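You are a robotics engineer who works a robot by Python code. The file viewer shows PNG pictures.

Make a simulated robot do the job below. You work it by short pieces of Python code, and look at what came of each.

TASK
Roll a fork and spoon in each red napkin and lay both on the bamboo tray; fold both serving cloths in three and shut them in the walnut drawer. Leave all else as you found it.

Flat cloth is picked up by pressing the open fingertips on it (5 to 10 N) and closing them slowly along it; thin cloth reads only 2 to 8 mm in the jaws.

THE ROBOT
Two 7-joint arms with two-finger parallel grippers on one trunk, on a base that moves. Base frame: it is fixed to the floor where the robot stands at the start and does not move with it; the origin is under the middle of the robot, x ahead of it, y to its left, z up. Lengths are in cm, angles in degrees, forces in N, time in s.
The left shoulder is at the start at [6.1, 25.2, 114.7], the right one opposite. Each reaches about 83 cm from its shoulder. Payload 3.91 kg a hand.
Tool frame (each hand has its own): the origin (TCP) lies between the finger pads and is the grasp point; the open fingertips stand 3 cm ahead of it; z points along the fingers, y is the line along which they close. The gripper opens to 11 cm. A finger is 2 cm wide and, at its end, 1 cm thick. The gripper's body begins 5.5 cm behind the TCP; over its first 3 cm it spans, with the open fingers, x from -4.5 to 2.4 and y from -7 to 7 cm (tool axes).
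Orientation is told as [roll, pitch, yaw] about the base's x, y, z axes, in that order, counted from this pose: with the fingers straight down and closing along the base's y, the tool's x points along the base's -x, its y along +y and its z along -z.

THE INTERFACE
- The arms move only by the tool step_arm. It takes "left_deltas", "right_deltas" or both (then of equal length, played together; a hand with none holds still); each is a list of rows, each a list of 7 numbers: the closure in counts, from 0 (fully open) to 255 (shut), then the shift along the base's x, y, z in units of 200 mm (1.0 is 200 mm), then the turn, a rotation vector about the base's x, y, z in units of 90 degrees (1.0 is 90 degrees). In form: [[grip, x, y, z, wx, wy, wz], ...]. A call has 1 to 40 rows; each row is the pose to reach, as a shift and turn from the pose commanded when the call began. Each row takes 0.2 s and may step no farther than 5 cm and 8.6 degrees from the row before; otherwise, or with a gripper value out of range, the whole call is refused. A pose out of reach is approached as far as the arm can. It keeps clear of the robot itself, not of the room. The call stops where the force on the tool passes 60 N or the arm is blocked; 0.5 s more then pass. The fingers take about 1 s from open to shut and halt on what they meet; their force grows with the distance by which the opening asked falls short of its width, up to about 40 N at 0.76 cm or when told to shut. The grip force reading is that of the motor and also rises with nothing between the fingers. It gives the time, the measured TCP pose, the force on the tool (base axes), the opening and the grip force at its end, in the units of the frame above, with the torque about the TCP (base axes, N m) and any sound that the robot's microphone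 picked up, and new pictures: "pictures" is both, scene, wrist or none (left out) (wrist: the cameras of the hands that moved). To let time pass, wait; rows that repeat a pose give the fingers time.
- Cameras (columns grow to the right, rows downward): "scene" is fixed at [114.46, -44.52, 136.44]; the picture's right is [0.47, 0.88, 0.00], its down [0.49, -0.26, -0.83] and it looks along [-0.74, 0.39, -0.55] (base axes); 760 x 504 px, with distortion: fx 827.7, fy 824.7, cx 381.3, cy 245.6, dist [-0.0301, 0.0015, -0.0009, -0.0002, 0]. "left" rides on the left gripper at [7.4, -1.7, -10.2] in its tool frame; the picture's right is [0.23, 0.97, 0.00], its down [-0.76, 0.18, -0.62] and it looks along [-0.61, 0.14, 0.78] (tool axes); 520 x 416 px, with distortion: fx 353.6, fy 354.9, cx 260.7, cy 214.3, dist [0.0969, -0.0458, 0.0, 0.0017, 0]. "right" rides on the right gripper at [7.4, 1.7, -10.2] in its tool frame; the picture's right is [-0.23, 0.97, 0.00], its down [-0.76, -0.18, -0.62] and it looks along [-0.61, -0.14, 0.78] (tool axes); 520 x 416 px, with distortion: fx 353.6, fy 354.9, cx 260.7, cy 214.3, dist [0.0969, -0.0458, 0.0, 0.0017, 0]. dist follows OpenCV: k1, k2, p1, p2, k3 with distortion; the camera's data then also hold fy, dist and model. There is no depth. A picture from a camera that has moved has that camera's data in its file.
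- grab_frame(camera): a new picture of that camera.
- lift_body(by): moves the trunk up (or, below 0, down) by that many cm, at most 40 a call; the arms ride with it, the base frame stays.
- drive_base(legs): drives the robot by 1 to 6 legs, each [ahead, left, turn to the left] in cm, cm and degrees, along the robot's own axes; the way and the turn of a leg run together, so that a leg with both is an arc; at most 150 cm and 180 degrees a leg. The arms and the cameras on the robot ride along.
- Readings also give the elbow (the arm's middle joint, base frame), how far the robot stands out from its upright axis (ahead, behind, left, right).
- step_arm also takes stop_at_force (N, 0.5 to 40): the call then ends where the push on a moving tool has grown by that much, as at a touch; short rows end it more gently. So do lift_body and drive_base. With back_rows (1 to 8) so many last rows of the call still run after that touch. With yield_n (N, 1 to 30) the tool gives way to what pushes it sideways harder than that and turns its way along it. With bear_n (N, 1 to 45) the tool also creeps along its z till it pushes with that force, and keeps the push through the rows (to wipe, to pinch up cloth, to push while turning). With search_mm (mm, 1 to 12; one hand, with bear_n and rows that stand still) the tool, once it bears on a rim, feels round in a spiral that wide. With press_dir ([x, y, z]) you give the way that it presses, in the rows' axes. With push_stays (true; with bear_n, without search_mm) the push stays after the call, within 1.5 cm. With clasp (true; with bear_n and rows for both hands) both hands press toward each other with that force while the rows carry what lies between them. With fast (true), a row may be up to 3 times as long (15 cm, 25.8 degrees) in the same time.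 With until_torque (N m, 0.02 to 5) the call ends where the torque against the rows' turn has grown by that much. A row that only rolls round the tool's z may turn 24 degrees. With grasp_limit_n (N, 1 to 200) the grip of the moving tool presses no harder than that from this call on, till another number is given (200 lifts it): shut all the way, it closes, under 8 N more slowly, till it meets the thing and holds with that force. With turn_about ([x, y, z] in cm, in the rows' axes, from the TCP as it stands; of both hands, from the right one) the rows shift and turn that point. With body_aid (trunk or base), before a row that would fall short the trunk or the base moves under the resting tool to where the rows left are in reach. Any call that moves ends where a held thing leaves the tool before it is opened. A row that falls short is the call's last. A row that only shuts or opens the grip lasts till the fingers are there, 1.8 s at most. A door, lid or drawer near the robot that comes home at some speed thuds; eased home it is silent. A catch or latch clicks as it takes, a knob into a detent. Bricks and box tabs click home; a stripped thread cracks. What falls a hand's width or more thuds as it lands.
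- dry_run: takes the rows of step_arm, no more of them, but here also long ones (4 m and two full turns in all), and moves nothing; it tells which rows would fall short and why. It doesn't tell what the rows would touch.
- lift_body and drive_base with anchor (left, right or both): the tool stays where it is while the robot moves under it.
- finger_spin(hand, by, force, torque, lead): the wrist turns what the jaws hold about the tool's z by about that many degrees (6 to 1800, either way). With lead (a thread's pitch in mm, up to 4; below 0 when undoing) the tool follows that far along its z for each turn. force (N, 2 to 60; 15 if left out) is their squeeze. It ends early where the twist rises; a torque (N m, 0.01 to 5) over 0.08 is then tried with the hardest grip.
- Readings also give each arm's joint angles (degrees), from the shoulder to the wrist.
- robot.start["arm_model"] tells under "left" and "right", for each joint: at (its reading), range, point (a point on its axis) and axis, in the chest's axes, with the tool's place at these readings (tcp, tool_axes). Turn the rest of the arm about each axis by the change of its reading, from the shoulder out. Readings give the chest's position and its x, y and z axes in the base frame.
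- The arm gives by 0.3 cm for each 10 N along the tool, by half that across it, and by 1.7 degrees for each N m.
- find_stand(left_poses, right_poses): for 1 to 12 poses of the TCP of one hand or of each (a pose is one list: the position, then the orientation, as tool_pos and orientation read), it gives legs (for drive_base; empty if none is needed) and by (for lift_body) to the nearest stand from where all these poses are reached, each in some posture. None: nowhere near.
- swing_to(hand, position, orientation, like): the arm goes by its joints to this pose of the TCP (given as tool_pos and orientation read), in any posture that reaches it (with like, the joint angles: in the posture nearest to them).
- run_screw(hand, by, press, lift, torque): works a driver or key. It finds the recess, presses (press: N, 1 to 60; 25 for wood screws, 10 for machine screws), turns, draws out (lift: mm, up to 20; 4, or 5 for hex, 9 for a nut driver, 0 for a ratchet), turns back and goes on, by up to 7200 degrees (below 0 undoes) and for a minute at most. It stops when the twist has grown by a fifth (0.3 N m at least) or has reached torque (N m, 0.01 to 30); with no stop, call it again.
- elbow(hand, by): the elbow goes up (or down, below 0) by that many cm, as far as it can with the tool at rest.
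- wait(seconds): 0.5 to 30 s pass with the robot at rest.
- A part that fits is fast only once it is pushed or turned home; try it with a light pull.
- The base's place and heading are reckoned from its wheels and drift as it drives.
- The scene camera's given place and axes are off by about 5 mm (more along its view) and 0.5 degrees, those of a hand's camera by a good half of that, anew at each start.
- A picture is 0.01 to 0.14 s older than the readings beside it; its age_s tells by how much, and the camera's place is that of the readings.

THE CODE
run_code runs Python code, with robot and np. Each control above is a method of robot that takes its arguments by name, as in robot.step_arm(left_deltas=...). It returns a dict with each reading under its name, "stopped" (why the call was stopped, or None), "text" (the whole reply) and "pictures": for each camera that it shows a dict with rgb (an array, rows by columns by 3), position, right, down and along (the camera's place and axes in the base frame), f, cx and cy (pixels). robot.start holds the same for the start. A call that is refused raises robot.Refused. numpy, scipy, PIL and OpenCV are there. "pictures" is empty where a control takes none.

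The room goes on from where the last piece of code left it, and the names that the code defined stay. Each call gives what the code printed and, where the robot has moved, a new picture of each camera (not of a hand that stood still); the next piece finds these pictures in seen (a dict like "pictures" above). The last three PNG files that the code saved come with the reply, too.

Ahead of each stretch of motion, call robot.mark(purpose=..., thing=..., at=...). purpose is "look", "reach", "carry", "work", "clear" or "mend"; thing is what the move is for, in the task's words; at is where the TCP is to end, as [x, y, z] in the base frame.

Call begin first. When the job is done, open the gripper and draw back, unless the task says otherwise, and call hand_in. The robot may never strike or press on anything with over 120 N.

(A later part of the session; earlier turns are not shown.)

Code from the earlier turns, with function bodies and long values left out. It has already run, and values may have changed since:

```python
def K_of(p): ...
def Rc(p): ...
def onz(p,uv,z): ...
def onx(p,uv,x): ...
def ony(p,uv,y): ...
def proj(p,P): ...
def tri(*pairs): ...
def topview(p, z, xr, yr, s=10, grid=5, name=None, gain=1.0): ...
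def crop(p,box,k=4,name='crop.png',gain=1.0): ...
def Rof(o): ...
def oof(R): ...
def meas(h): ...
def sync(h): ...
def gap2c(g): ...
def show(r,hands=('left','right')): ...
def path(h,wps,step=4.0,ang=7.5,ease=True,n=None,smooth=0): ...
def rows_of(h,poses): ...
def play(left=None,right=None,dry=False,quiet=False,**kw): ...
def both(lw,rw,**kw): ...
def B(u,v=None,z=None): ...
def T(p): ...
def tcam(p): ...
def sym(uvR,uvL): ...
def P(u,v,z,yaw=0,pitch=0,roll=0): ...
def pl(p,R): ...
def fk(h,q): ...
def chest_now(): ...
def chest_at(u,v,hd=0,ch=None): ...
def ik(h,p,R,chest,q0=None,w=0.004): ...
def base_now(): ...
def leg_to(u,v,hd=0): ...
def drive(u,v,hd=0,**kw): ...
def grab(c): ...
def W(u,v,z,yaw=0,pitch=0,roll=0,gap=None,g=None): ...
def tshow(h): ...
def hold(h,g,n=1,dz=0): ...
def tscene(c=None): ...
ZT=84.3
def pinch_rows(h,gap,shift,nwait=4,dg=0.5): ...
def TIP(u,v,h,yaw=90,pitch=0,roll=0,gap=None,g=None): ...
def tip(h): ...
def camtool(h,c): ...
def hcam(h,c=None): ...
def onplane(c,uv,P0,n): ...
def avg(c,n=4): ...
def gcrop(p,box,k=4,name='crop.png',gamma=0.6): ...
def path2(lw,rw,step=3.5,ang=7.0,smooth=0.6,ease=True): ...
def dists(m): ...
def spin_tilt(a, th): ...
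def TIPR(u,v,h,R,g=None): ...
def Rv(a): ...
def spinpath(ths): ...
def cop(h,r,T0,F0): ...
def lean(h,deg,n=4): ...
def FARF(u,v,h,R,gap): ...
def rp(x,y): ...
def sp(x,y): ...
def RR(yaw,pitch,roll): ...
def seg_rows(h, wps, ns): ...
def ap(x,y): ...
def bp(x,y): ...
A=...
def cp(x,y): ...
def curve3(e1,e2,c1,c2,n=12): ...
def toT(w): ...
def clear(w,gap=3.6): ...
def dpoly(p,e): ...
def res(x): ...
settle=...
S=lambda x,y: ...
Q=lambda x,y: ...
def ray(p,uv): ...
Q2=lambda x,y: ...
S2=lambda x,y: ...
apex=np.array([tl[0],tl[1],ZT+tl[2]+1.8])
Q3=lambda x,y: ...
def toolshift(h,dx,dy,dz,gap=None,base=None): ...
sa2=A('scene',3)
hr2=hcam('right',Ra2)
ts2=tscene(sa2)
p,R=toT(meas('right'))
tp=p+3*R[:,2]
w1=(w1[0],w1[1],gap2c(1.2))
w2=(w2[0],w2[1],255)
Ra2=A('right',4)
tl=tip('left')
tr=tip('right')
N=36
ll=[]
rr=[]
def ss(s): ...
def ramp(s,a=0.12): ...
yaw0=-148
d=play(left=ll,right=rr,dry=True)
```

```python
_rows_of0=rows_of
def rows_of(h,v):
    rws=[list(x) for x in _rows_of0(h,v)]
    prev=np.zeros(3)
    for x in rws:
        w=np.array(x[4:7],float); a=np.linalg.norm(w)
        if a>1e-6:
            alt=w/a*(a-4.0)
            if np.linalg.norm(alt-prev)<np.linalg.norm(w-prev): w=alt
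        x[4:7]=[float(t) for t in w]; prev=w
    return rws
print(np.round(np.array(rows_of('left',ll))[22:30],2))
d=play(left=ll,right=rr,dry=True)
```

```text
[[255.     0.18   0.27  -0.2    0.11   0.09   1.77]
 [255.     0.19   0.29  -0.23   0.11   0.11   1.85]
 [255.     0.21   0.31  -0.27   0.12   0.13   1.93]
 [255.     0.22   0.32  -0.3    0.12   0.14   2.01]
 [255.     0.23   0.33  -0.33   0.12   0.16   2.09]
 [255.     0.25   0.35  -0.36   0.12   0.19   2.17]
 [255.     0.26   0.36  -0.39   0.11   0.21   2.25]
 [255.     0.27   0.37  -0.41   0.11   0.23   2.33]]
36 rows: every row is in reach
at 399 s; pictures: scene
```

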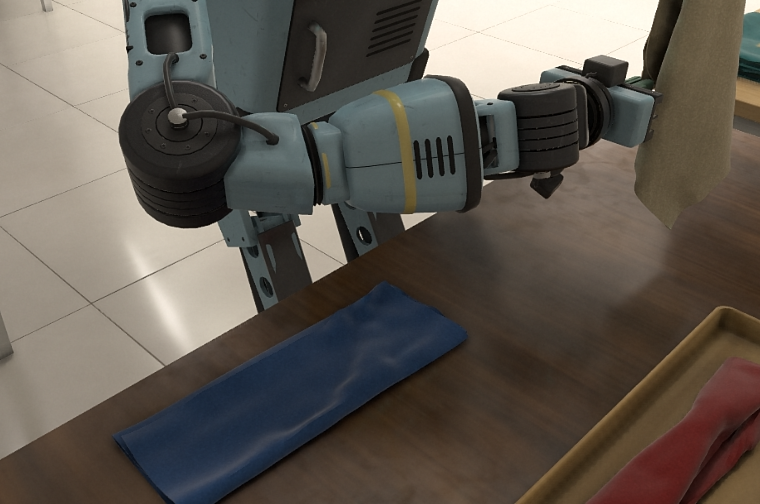

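```python
robot.mark(purpose='work',thing='cream serving cloth (spread it)',at=list(map(float,rr[-1][0])))
r=play(left=ll,right=rr); tshow('left'); tshow('right'); print(np.linalg.norm(tip('left')-tip('right')))
settle((0,260,480,760))
La=A('left',3); Ra=A('right',3); sa=grab('scene')
gcrop(La,(130,0,400,260),k=3,name='l.png',gamma=0.7); gcrop(Ra,(110,0,380,260),k=3,name='r.png',gamma=0.7)
```

```text
t 406.2 stopped: None
  left [62.32, 30.5, 125.38] [0.4, -4.7, 110.2] F [-0.4, 0.2, -0.2] gap 0.21 gf 7.4 J [147.6, 13.0, -121.0, 63.5, 129.7, -95.4, 132.5]
  right [71.08, 4.29, 125.4] [0.0, 5.0, 108.2] F [0.0, 0.1, 0.3] gap 0.14 gf 40.1 J [135.4, 17.5, -96.6, 63.6, 109.5, -106.9, -44.0]
  > left joints allow a turn about the tool's z of: [310.0, -50.0]
  > right joints allow a turn about the tool's z of: [230.0, -130.0]
left uvz [ 68.69   9.75 125.38] rpy [ 0.4 -4.7 92.2] F [-0.32  0.31 -0.2 ] gap 0.21 elbow [ 44.14  26.46 141.2 ]
right uvz [ 68.93 -17.88 125.4 ] rpy [-0.   5.  90.2] F [0.03 0.1  0.3 ] gap 0.14 elbow [ 46.72 -36.09 136.09]
28.14170900057316
1.35 0.88
at 407 s; pictures: scene, right, left, l.png, r.png
```

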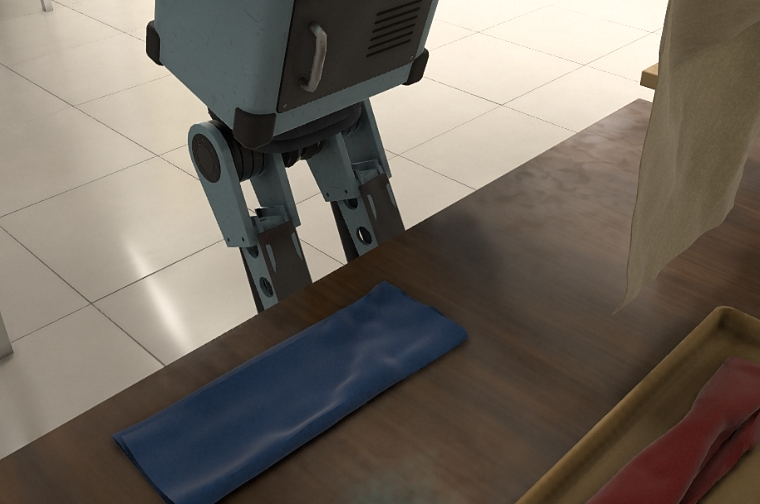

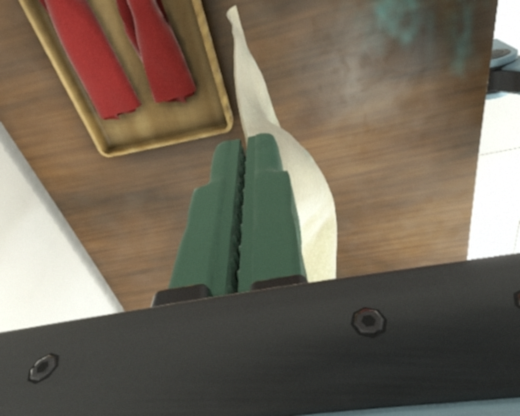

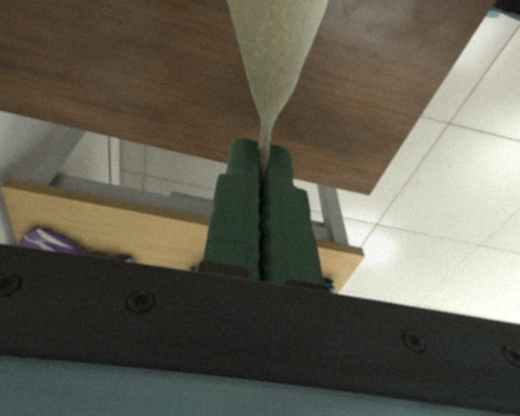

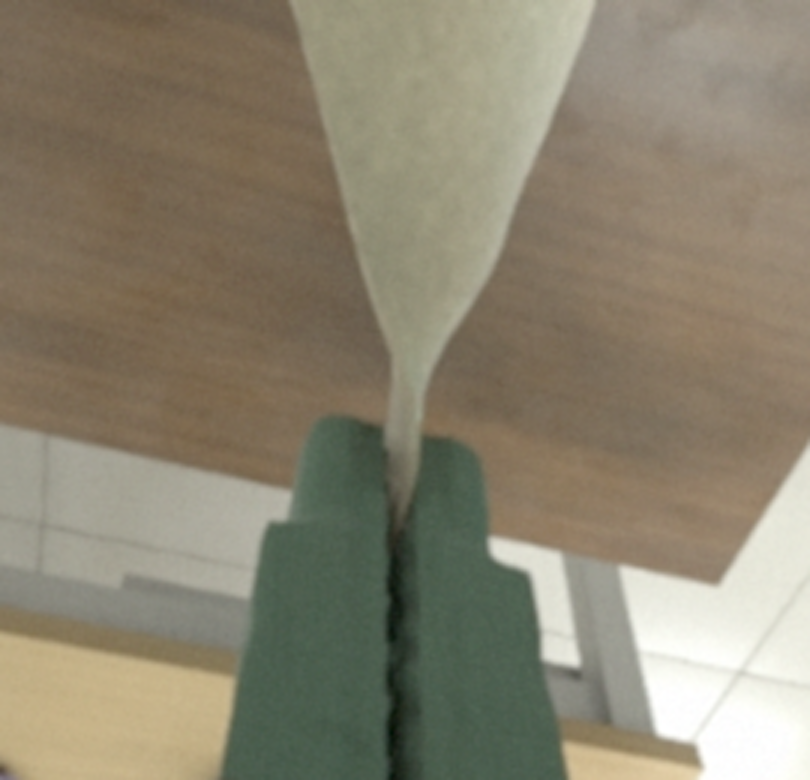

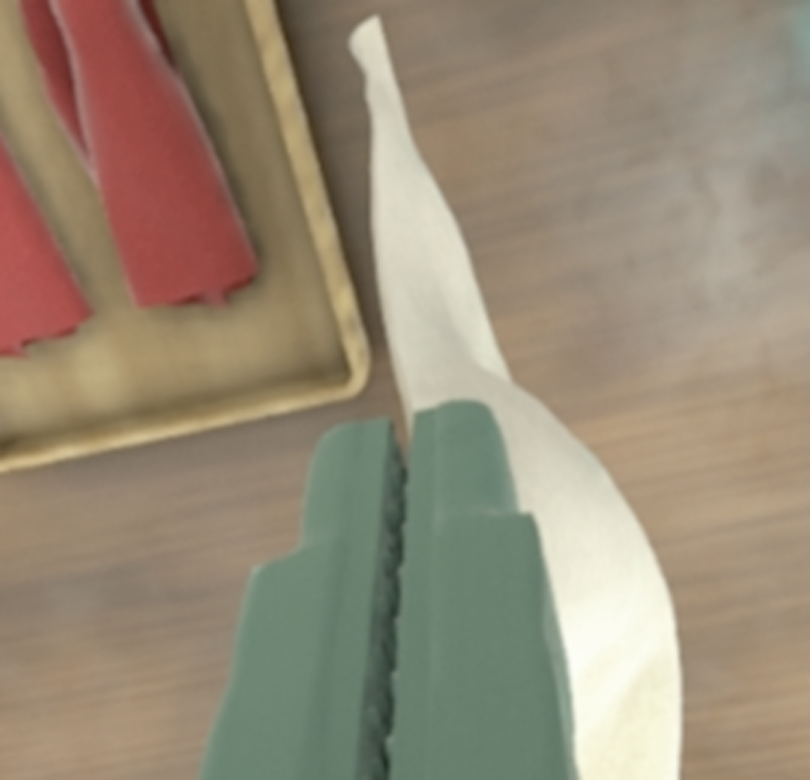

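```python
ll=seg_rows('left',[TIP(69.3,10.7,37,90,0,0,g=255)],[5]); rr=seg_rows('right',[TIP(69.3,-19.5,37,90,0,0,g=255)],[5])
robot.mark(purpose='work',thing='cream serving cloth (spread it)',at=list(map(float,rr[-1][0])))
r=play(left=ll,right=rr,stop_at_force=1.6); tshow('left'); tshow('right'); print(np.linalg.norm(tip('left')-tip('right')))
settle((0,260,480,760))
La=A('left',3); Ra=A('right',3); sa=A('scene',3)
gcrop(sa,(560,0,760,340),k=3,name='s1.png',gamma=0.7)
```

```text
t 408.6 stopped: None
  left [62.14, 31.65, 124.32] [0.7, 0.4, 109.9] F [-0.3, 0.0, -0.1] gap 0.21 gf 7.6 J [146.4, 17.4, -119.7, 66.4, 130.3, -92.1, 131.9]
  right [71.9, 2.85, 124.38] [0.0, -0.1, 107.8] F [-0.2, 0.3, 0.1] gap 0.14 gf 39.7 J [133.5, 22.0, -94.8, 66.2, 110.2, -104.0, -44.3]
  > left joints allow a turn about the tool's z of: [310.0, -50.0]
  > right joints allow a turn about the tool's z of: [230.0, -130.0]
left uvz [ 68.88  10.9  124.32] rpy [ 0.7  0.4 91.9] F [-0.29  0.09 -0.1 ] gap 0.21 elbow [ 44.19  28.86 140.4 ]
right uvz [ 69.26 -19.51 124.38] rpy [ 0.  -0.1 89.8] F [-0.1   0.35  0.1 ] gap 0.14 elbow [ 46.52 -38.67 134.9 ]
30.381993914866545
1.32 0.88
at 409 s; pictures: scene, right, left, s1.png
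```

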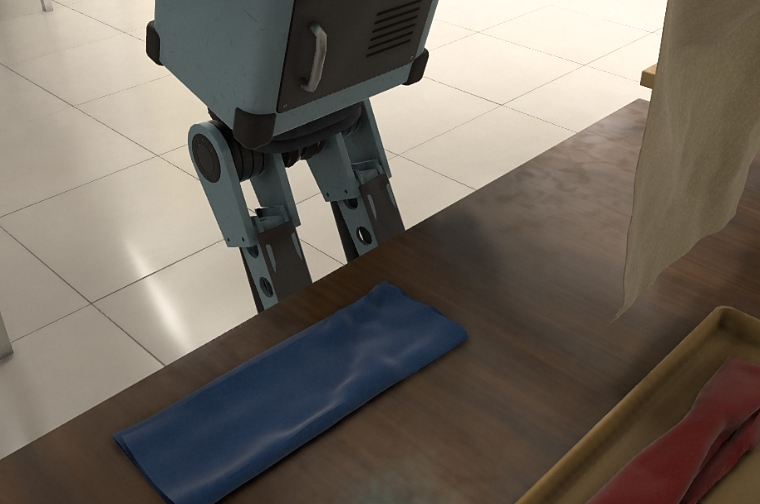

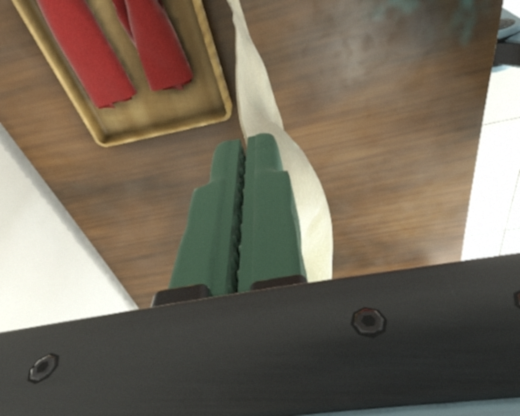

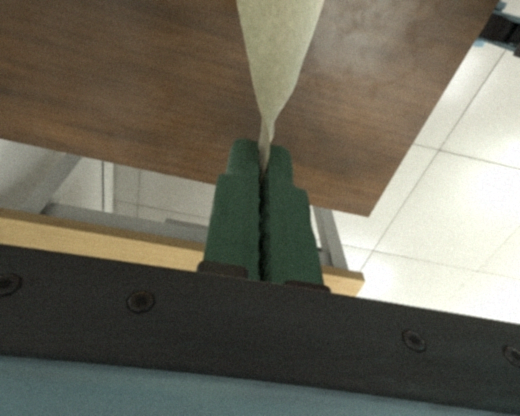

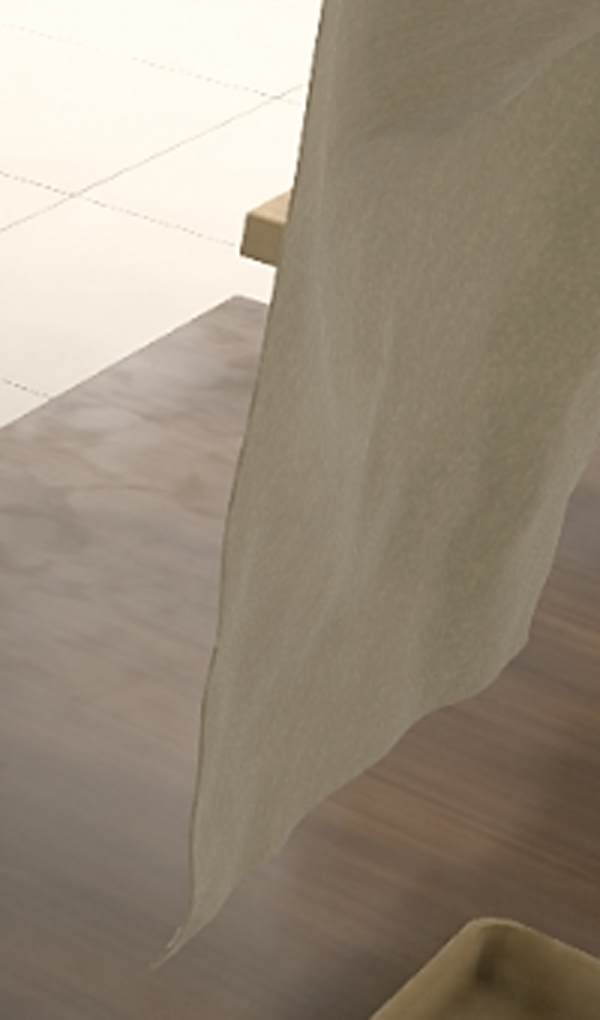

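```python
ts=tscene(sa)
for v in (-19.5,-20.5,-21.5): print('BR',v,ony(ts,(610,322.7),v)-[0,0,ZT])
for v in (10,11,12,13): print('BL',v,ony(ts,(736,213),v)-[0,0,ZT])
for uv in [(625,290),(632,215),(650,110),(668,0)]: print('right edge',ony(ts,uv,-20.5)-[0,0,ZT])
# scene-camera check on the tray's near-left rim corner and table corner
print(onz(ts,(640,99),ZT), onz(ts,(400,233),ZT), onz(ts,(469,337),ZT+0.4))
```

```text
BR -19.5 [ 69.72 -19.5    3.64]
BR -20.5 [ 70.18 -20.5    4.49]
BR -21.5 [ 70.64 -21.5    5.33]
BL 10 [68.87 10.    2.4 ]
BL 11 [68.56 11.    1.82]
BL 12 [68.24 12.    1.25]
BL 13 [67.93 13.    0.68]
right edge [ 70.96 -20.5    8.65]
right edge [ 70.24 -20.5   16.14]
right edge [ 70.03 -20.5   25.65]
right edge [ 69.8  -20.5   34.23]
[41.63 36.8  84.3 ] [ 41.23 -17.68  84.3 ] [ 59.25 -27.13  84.7 ]
at 409 s; pictures: none, as the robot has not moved
```

```python
ll=seg_rows('left',[TIP(69.5,11.6,36.2,90,0,0,g=255)],[5]); rr=seg_rows('right',[TIP(69.5,-20.1,36.2,90,0,0,g=255)],[5])
robot.mark(purpose='work',thing='cream serving cloth (spread it)',at=list(map(float,rr[-1][0])))
r=play(left=ll,right=rr,stop_at_force=1.2); tshow('left'); tshow('right'); print(np.linalg.norm(tip('left')-tip('right')))
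settle((0,260,480,760))
sa=A('scene',3)
gcrop(sa,(560,0,760,360),k=3,name='s1.png',gamma=0.7)
```

```text
t 410.6 stopped: None
  left [62.21, 32.55, 123.54] [0.7, 0.4, 109.9] F [-0.1, -0.1, -0.1] gap 0.21 gf 7.2 J [145.4, 18.5, -120.1, 67.0, 129.5, -91.3, 131.3]
  right [72.24, 2.3, 123.54] [0.0, 0.0, 107.8] F [0.0, -0.1, -0.1] gap 0.14 gf 39.7 J [132.9, 23.0, -95.9, 67.3, 110.2, -102.8, -44.7]
  > left joints allow a turn about the tool's z of: [310.0, -50.0]
  > right joints allow a turn about the tool's z of: [230.0, -130.0]
left uvz [ 69.22  11.73 123.54] rpy [ 0.7  0.4 91.9] F [-0.13 -0.06 -0.1 ] gap 0.21 elbow [ 44.22  29.58 140.1 ]
right uvz [ 69.42 -20.14 123.54] rpy [ 0.   0.  89.8] F [-0.03 -0.1  -0.1 ] gap 0.14 elbow [ 46.44 -39.23 134.69]
31.847565123422804
1.28 0.87
at 411 s; pictures: scene, right, left, s1.png
```

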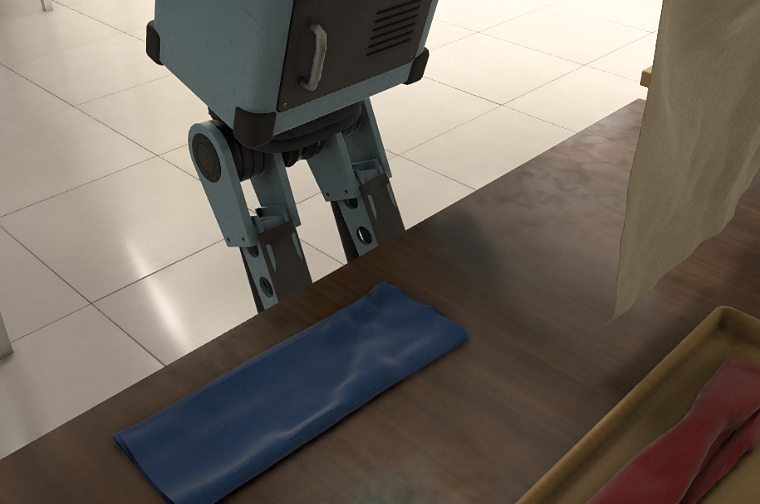

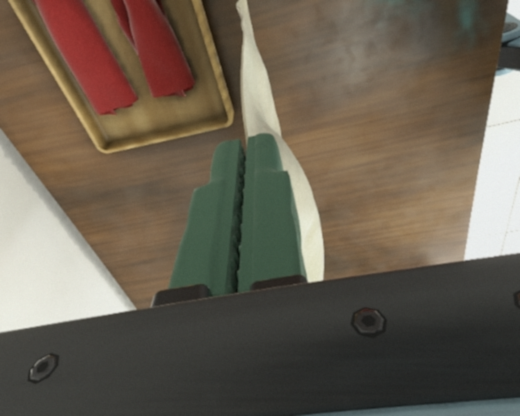

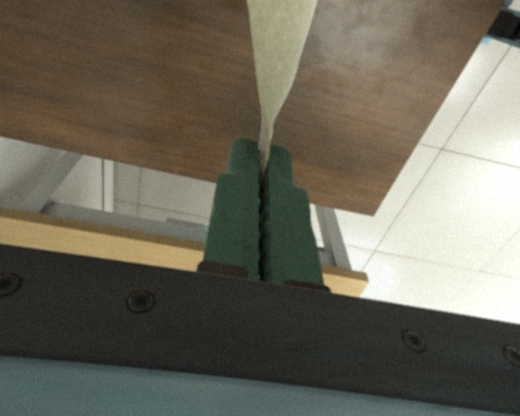

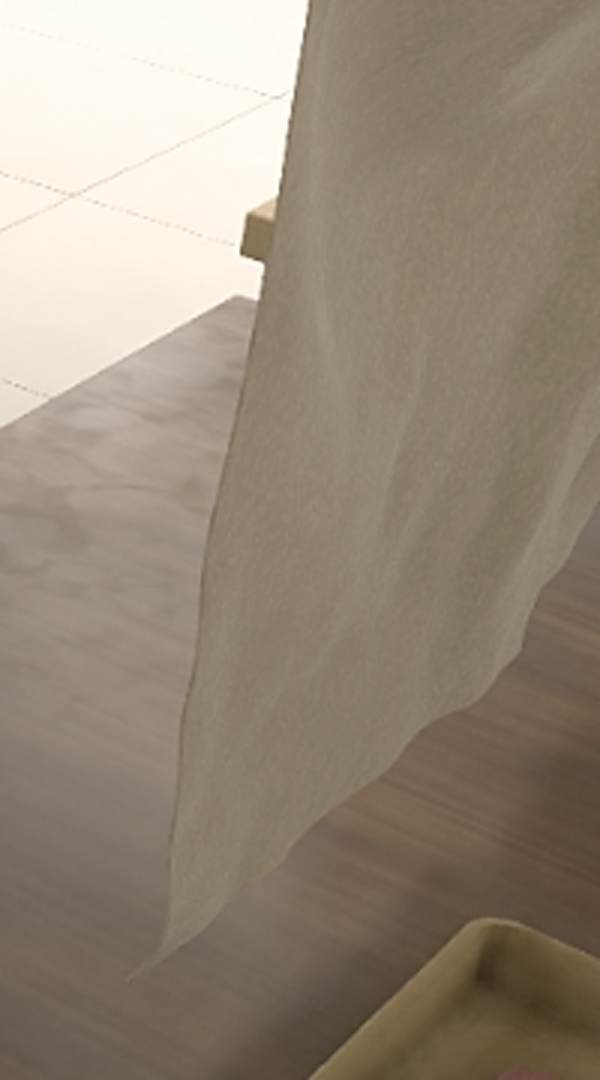

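```python
ll=seg_rows('left',[TIP(69.5,14.2,36.2,89,0,0,g=255)],[10])
robot.mark(purpose='work',thing='cream serving cloth (spread it)',at=list(map(float,ll[-1][0])))
r=play(left=ll,stop_at_force=0.9); tshow('left'); tshow('right'); print(np.linalg.norm(tip('left')-tip('right')))
settle((0,260,480,760))
sa=A('scene',3); Ra=A('right',3)
gcrop(sa,(560,0,760,360),k=3,name='s1.png',gamma=0.7); gcrop(Ra,(110,0,380,300),k=3,name='r.png',gamma=0.7)
```

```text
t 414.0 stopped: stopped in row 10 (left hand): the force on the tool changed by as much as was asked; the commanded pose now lies on the row's line, as far along as the tool got
  left [61.41, 34.86, 123.55] [0.6, 0.5, 109.1] F [0.3, -0.3, 0.0] gap 0.21 gf 7.0 J [145.6, 21.7, -120.0, 68.6, 128.1, -91.8, 129.1]
  > left joints allow a turn about the tool's z of: [310.0, -50.0]
  > stopped in row 10 (left hand): the force on the tool changed by as much as was asked; the commanded pose now lies on the row's line, as far along as the tool got
left uvz [ 69.18  14.18 123.55] rpy [ 0.6  0.5 91.1] F [ 0.19 -0.38  0.  ] gap 0.21 elbow [ 43.71  31.33 139.9 ]
right uvz [ 69.41 -20.1  123.56] rpy [ 0.  -0.1 89.8] F [-0.04  0.54  0.  ] gap 0.14 elbow [ 46.44 -39.23 134.69]
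34.247314508847424
0.88
at 414 s; pictures: scene, left, s1.png, r.png
```

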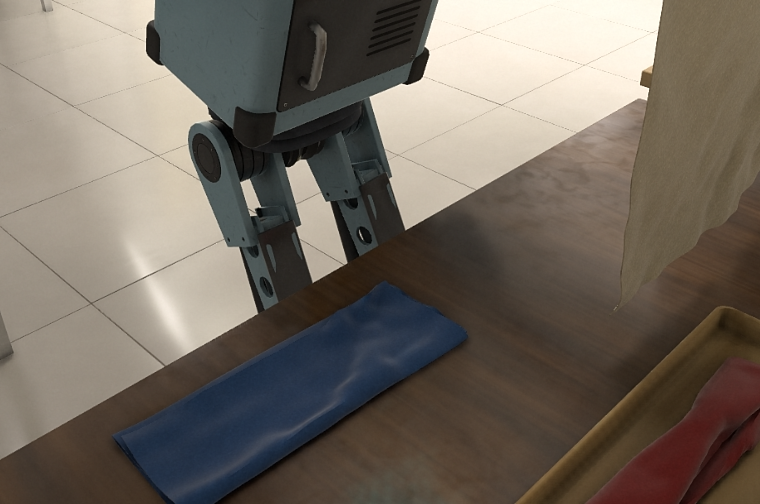

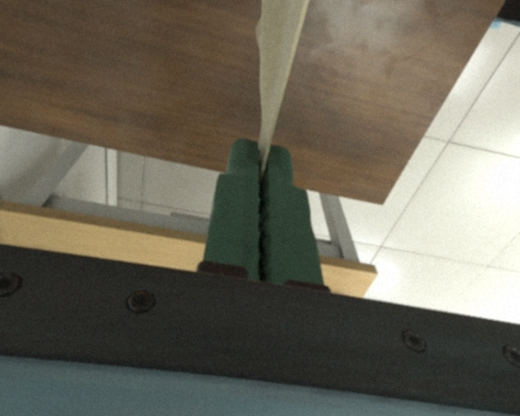

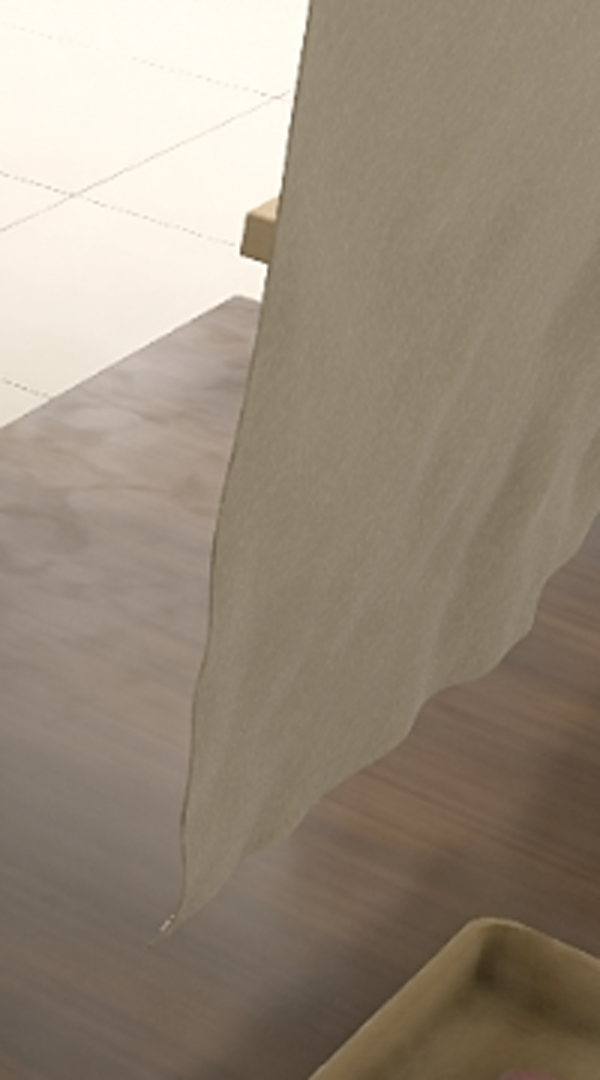

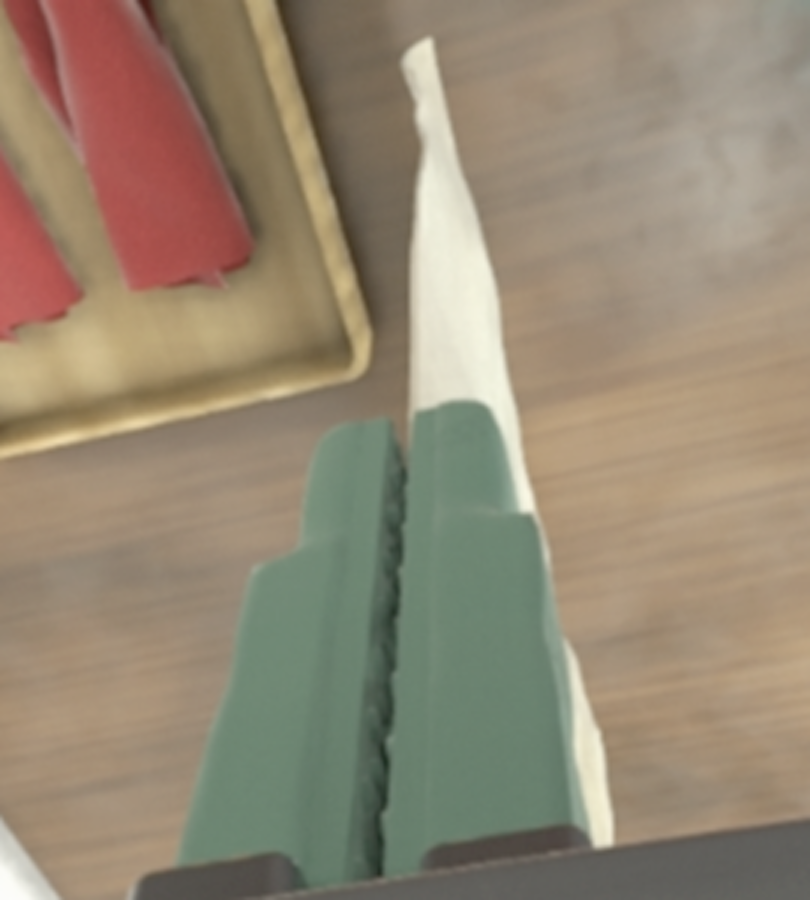

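```python
ts=tscene(sa); hr=hcam('right',Ra)
k,e=tri((ts,(560+148/3-.33,947/3-.33)),(hr,(110+432/3-.33,38/3-.33))); print(k-[0,0,ZT],e, tip('right'))
print(np.linalg.norm(k-[0,0,ZT]-tip('right')))
for uv in [(560+245/3,858/3),(560+410/3,735/3),(560+530/3,632/3),(759,171)]: print(onx(ts,uv,69.3)-[0,0,ZT])
```

```text
[ 69.77 -20.54   5.15] [0.18, 0.18] [ 69.41 -20.1   36.26]
31.115309676679168
[ 69.3  -13.16   4.33]
[69.3  -1.2   3.45]
[69.3   8.64  3.49]
[69.3  12.58  7.12]
at 414 s; pictures: none, as the robot has not moved
```

```python
VL,VR=14.1,-19.9
prof=[(70.2,33.2,0),(62.5,28.3,-6),(54.2,23.2,-10),(46.5,17,-10),(44.8,12.5,0)]
lw=[TIP(u,VL,h,89,0,ro,g=255) for u,h,ro in prof]; rw=[TIP(u,VR,h+0.2,90,0,ro,g=255) for u,h,ro in prof]
ll,rr=path2(lw,rw,step=2.6)
d=play(left=ll,right=rr,dry=True)
print(np.round([np.linalg.norm((a[0]+3*a[1][:,2])-(b[0]+3*b[1][:,2])) for a,b in zip(ll,rr)],1))
print(np.round([T(a[0]+3*a[1][:,2])-[0,0,ZT] for a in ll],1))
```

```text
Traceback (most recent call last):
  File "code153", line 5, in <module>
    d=play(left=ll,right=rr,dry=True)
  File "code4", line 51, in play
    a={k+'_deltas':rows_of(k,v) for k,v in d.items()}
                   ~~~~~~~^^^^^
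  File "code146", line 4, in rows_of
    rws=[list(x) for x in _rows_of0(h,v)]
                          ~~~~~~~~~^^^^^
  File "code4", line 46, in rows_of
    return [[int(round(g))]+[float(v) for v in (p-p0)/20]+[float(v) for v in np.degrees(Rot.from_matrix(R@R0_.T).as_rotvec())/90] for p,R,g in poses]
                                                                                                                                      ^^^^^
ValueError: not enough values to unpack (expected 3, got 1)
at 414 s; pictures: none, as the robot has not moved
```

```python
pp=path2(lw,rw,step=2.6); ll,rr=pp['left'],pp['right']
d=play(left=ll,right=rr,dry=True)
print(np.round([np.linalg.norm((a[0]+3*a[1][:,2])-(b[0]+3*b[1][:,2])) for a,b in zip(ll,rr)],1))
print(np.round([T(a[0]+3*a[1][:,2])-[0,0,ZT] for a in ll],1))
```

```text
17 rows: left hand would fall short: row 14, 15, 16, 17 (row 14: joint 3, 7 at its end (1 is at the shoulder); short by 2.5 cm and 0.0 degrees; another posture of the arm reaches the last pose; with body_aid the robot looks for a place from which the rows are in reach)
[34.2 34.  34.  34.  34.  34.  34.  34.  34.  34.  34.  34.  34.  34.
 34.  34.  34. ]
[[69.5 14.1 35.1]
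 [69.6 14.1 33.1]
 [68.  14.1 31.8]
 [66.  14.1 30.5]
 [64.1 14.1 29.3]
 [62.1 14.1 28.1]
 [60.1 14.1 26.8]
 [58.1 14.1 25.6]
 [56.1 14.1 24.4]
 [54.2 14.1 23.1]
 [52.3 14.1 21.7]
 [50.4 14.1 20.2]
 [48.6 14.1 18.7]
 [46.8 14.1 17.1]
 [45.7 14.1 14.9]
 [45.1 14.1 13.3]
 [44.8 14.1 12.5]]
at 414 s; pictures: scene
```

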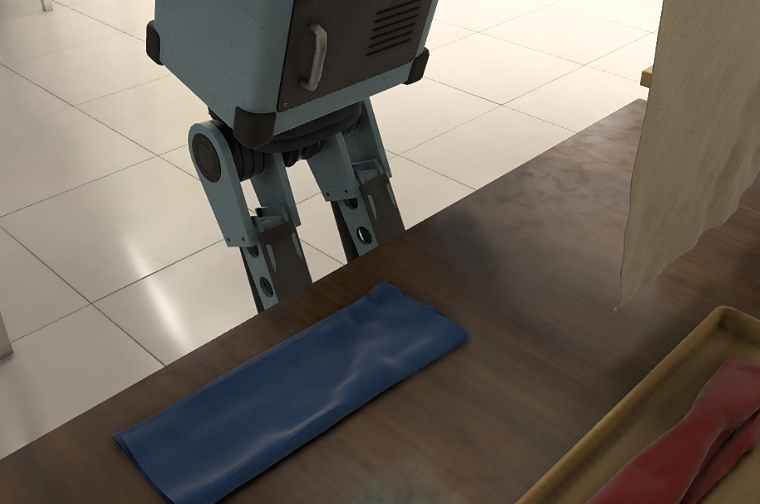

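```python
def laypath(prof,yawL,pitL=0,step=2.6):
    lw=[TIP(u,VL,h,y,pitL,ro,g=255) for (u,h,ro),y in zip(prof,yawL)]; rw=[TIP(u,VR,h+0.2,90,0,ro,g=255) for u,h,ro in prof]
    pp=path2(lw,rw,step=step); return pp['left'],pp['right']
fold=[(46.7,10,10),(49.5,8,15),(52.5,4.7,20),(54.4,1.3,20)]
for rl,yw in [(0,89),(0,80),(4,80),(0,72)]:
    prof=[(70.2,33.2,0),(62.5,28.3,0),(54.2,23.2,0),(46.5,17,rl),(44.8,12.5,rl+3)]
    ll,rr=laypath(prof+fold,[89,87,(89+yw)/2,yw,yw]+[yw]*4)
    print(rl,yw); d=play(left=ll,right=rr,dry=True)
```

```text
0 89
23 rows: every row is in reach
0 80
23 rows: every row is in reach
4 80
23 rows: every row is in reach
0 72
23 rows: every row is in reach
at 414 s; pictures: scene
```

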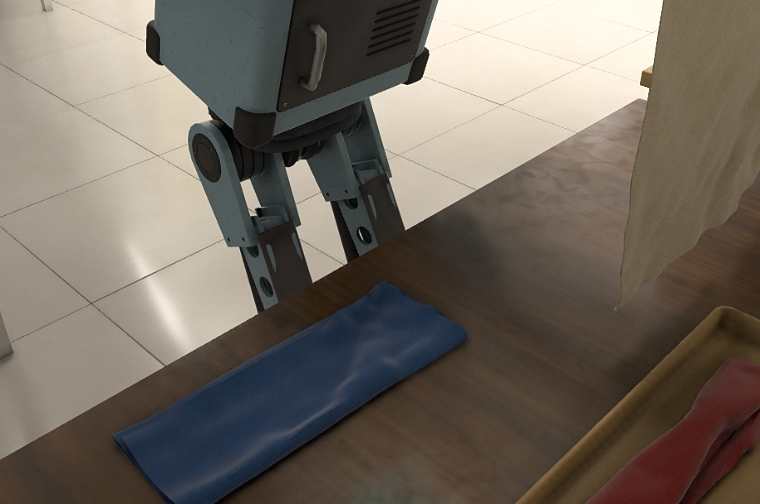

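```python
prof=[(70.2,33.2,0),(62.5,28.3,0),(54.2,23.2,0),(46.5,17,2),(44.8,12.5,5)]
ll,rr=laypath(prof,[89,87,83,78,78])
robot.mark(purpose='work',thing='cream serving cloth (lay it out for folding)',at=list(map(float,rr[-1][0])))
r=play(left=ll,right=rr); tshow('left'); tshow('right'); print(np.linalg.norm(tip('left')-tip('right')))
sa=A('scene',3); ts=tscene(sa)
gcrop(sa,(400,60,760,380),k=3,name='s1.png',gamma=0.7)
topview(ts,ZT+0.3,(38,80),(-30,24),s=16,name='top.png',gain=1.3)
```

```text
t 417.9 stopped: None
  left [38.45, 27.24, 99.77] [4.8, -0.1, 96.1] F [-0.1, 0.1, -0.1] gap 0.21 gf 7.4 J [138.4, 38.2, -129.8, 135.3, 99.8, -61.3, 163.1]
  right [48.96, -5.0, 99.99] [5.2, -0.1, 107.9] F [0.0, 0.5, -0.4] gap 0.14 gf 40.1 J [117.8, 43.9, -106.3, 134.2, 94.3, -78.3, -1.8]
  > left joints allow a turn about the tool's z of: [330.0, -10.0]
  > right joints allow a turn about the tool's z of: [170.0, -170.0]
left uvz [44.99 14.03 99.77] rpy [ 4.8 -0.1 78.1] F [-0.06  0.13 -0.1 ] gap 0.21 elbow [ 42.39  40.17 133.89]
right uvz [ 45.02 -19.88  99.99] rpy [ 5.2 -0.1 89.9] F [ 0.15  0.48 -0.4 ] gap 0.14 elbow [ 43.27 -50.01 125.2 ]
33.96173627665982
at 418 s; pictures: scene, right, left, s1.png, top.png
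```

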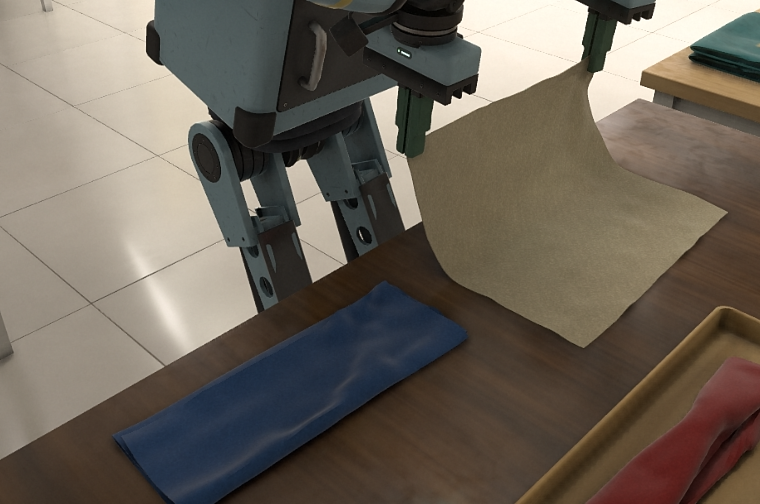

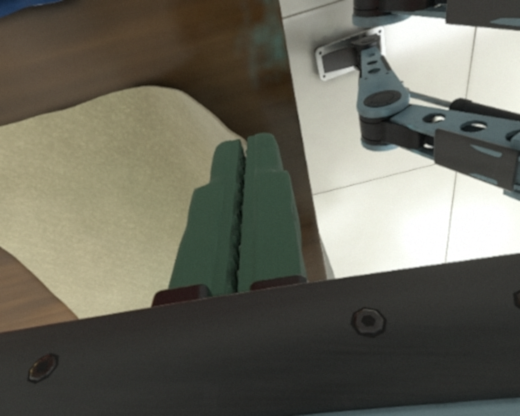

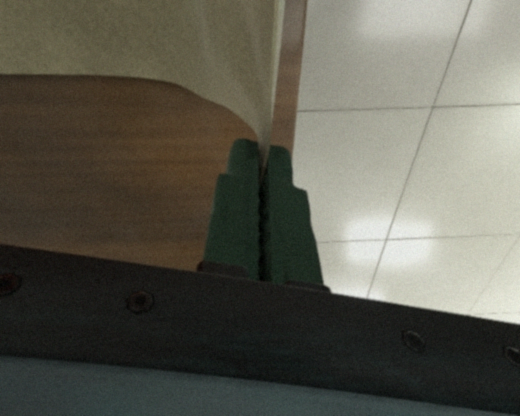

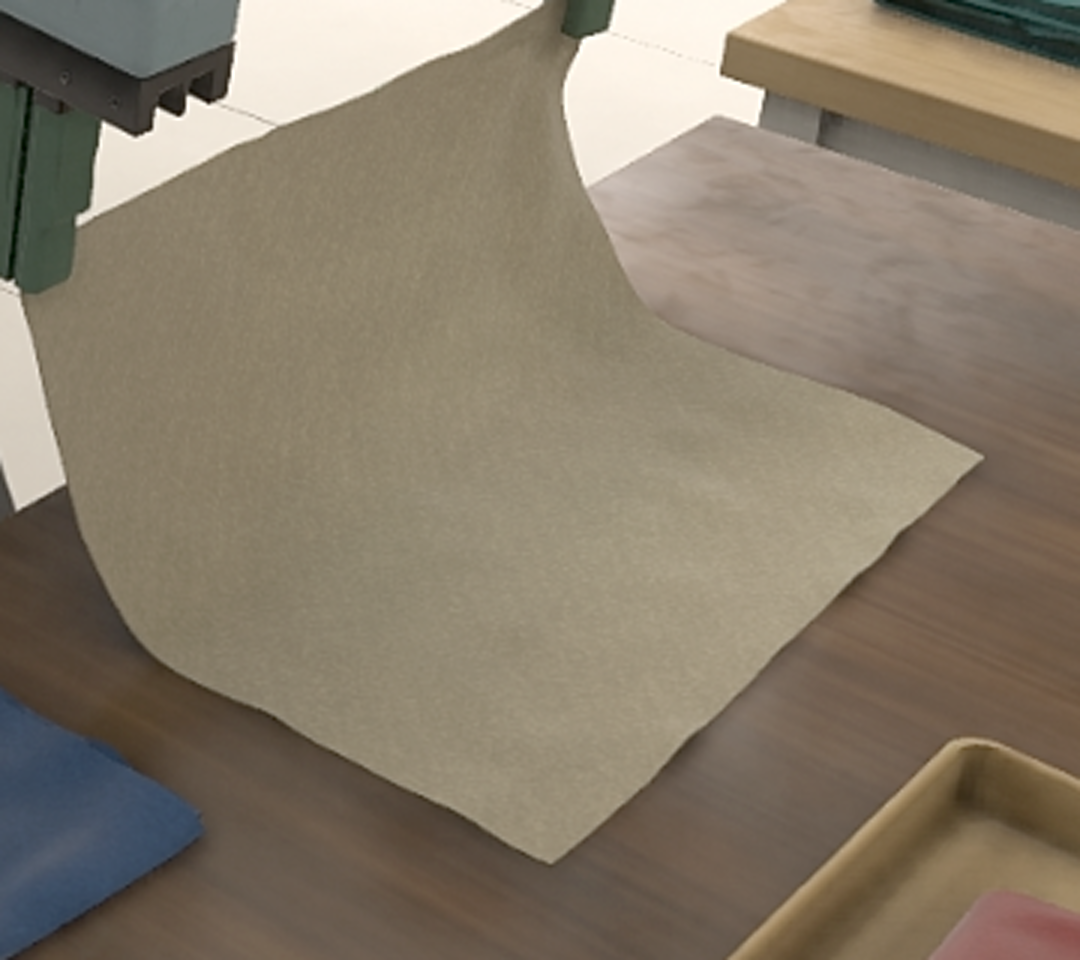

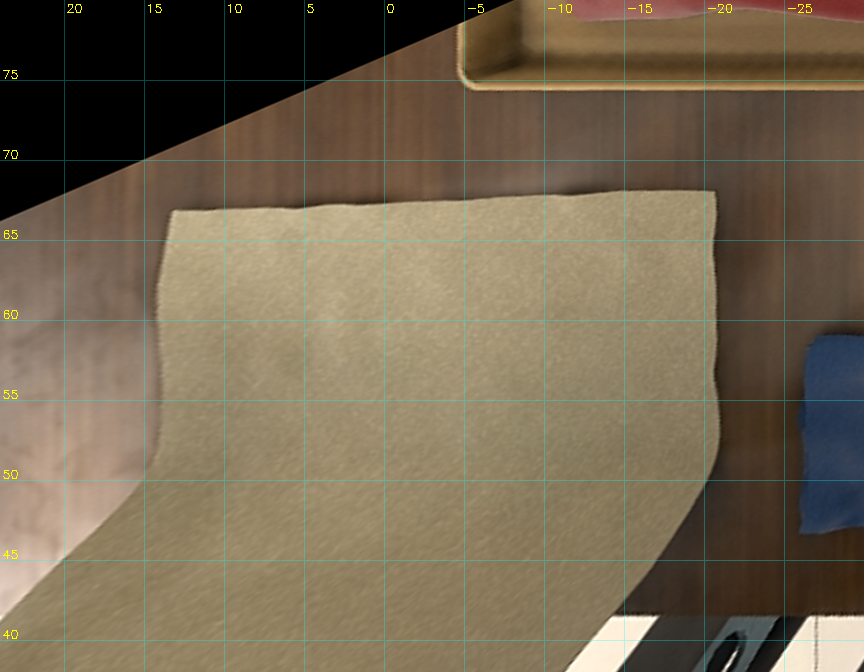

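```python
lw=[TIP(44.5,14.0,9.8,78,0,10,g=255),TIP(47.0,13.9,7.8,80,0,20,g=255),TIP(50.0,13.8,4.6,83,0,32,g=255),TIP(52.0,13.7,1.35,85,0,38,g=255)]
rw=[TIP(45.4,-19.9,10.5,90,0,10,g=255),TIP(48.5,-19.9,8.5,90,0,20,g=255),TIP(51.8,-19.9,5.0,91,0,32,g=255),TIP(54.0,-19.9,1.2,92,0,38,g=255)]
pp=path2(lw,rw,step=1.9); ll,rr=pp['left'],pp['right']
print(clear(ll[-1],0.2),clear(rr[-1],0.2))
d=play(left=ll,right=rr,dry=True)
if 'every row' in d['text']:
    robot.mark(purpose='work',thing='cream serving cloth (fold the first third)',at=list(map(float,rr[-1][0])))
    r=play(left=ll,right=rr); tshow('left'); tshow('right')
    sa=A('scene',3); ts=tscene(sa)
    gcrop(sa,(400,100,760,380),k=3,name='s1.png',gamma=0.7)
    topview(ts,ZT+0.5,(38,80),(-30,24),s=16,name='top.png',gain=1.3)
```

```text
{'body': np.float64(3.74), 'tips': np.float64(0.67), 'cam': np.float64(7.95), 'wrist': np.float64(8.24)} {'body': np.float64(3.59), 'tips': np.float64(0.52), 'cam': np.float64(7.8), 'wrist': np.float64(8.09)}
11 rows: every row is in reach
t 420.8 stopped: None
  left [47.02, 29.46, 88.05] [37.8, 0.0, 103.1] F [0.0, 0.1, 0.2] gap 0.21 gf 7.2 J [107.8, 23.7, -124.6, 82.9, 124.8, -82.3, 131.7]
  right [59.16, -1.63, 87.98] [37.6, 0.0, 109.6] F [-0.7, 0.2, -0.1] gap 0.14 gf 39.9 J [97.9, 24.9, -108.2, 76.8, 115.2, -91.6, -43.5]
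  > left joints allow a turn about the tool's z of: [310.0, -50.0]
  > right joints allow a turn about the tool's z of: [230.0, -130.0]
left uvz [53.82 13.49 88.05] rpy [37.8  0.  85.1] F [0.03 0.1  0.2 ] gap 0.21 elbow [ 49.2  32.6 120. ]
right uvz [ 55.76 -19.83  87.98] rpy [37.6  0.  91.6] F [-0.6   0.41 -0.1 ] gap 0.14 elbow [ 48.37 -40.41 115.41]
at 421 s; pictures: scene, right, left, s1.png, top.png
```

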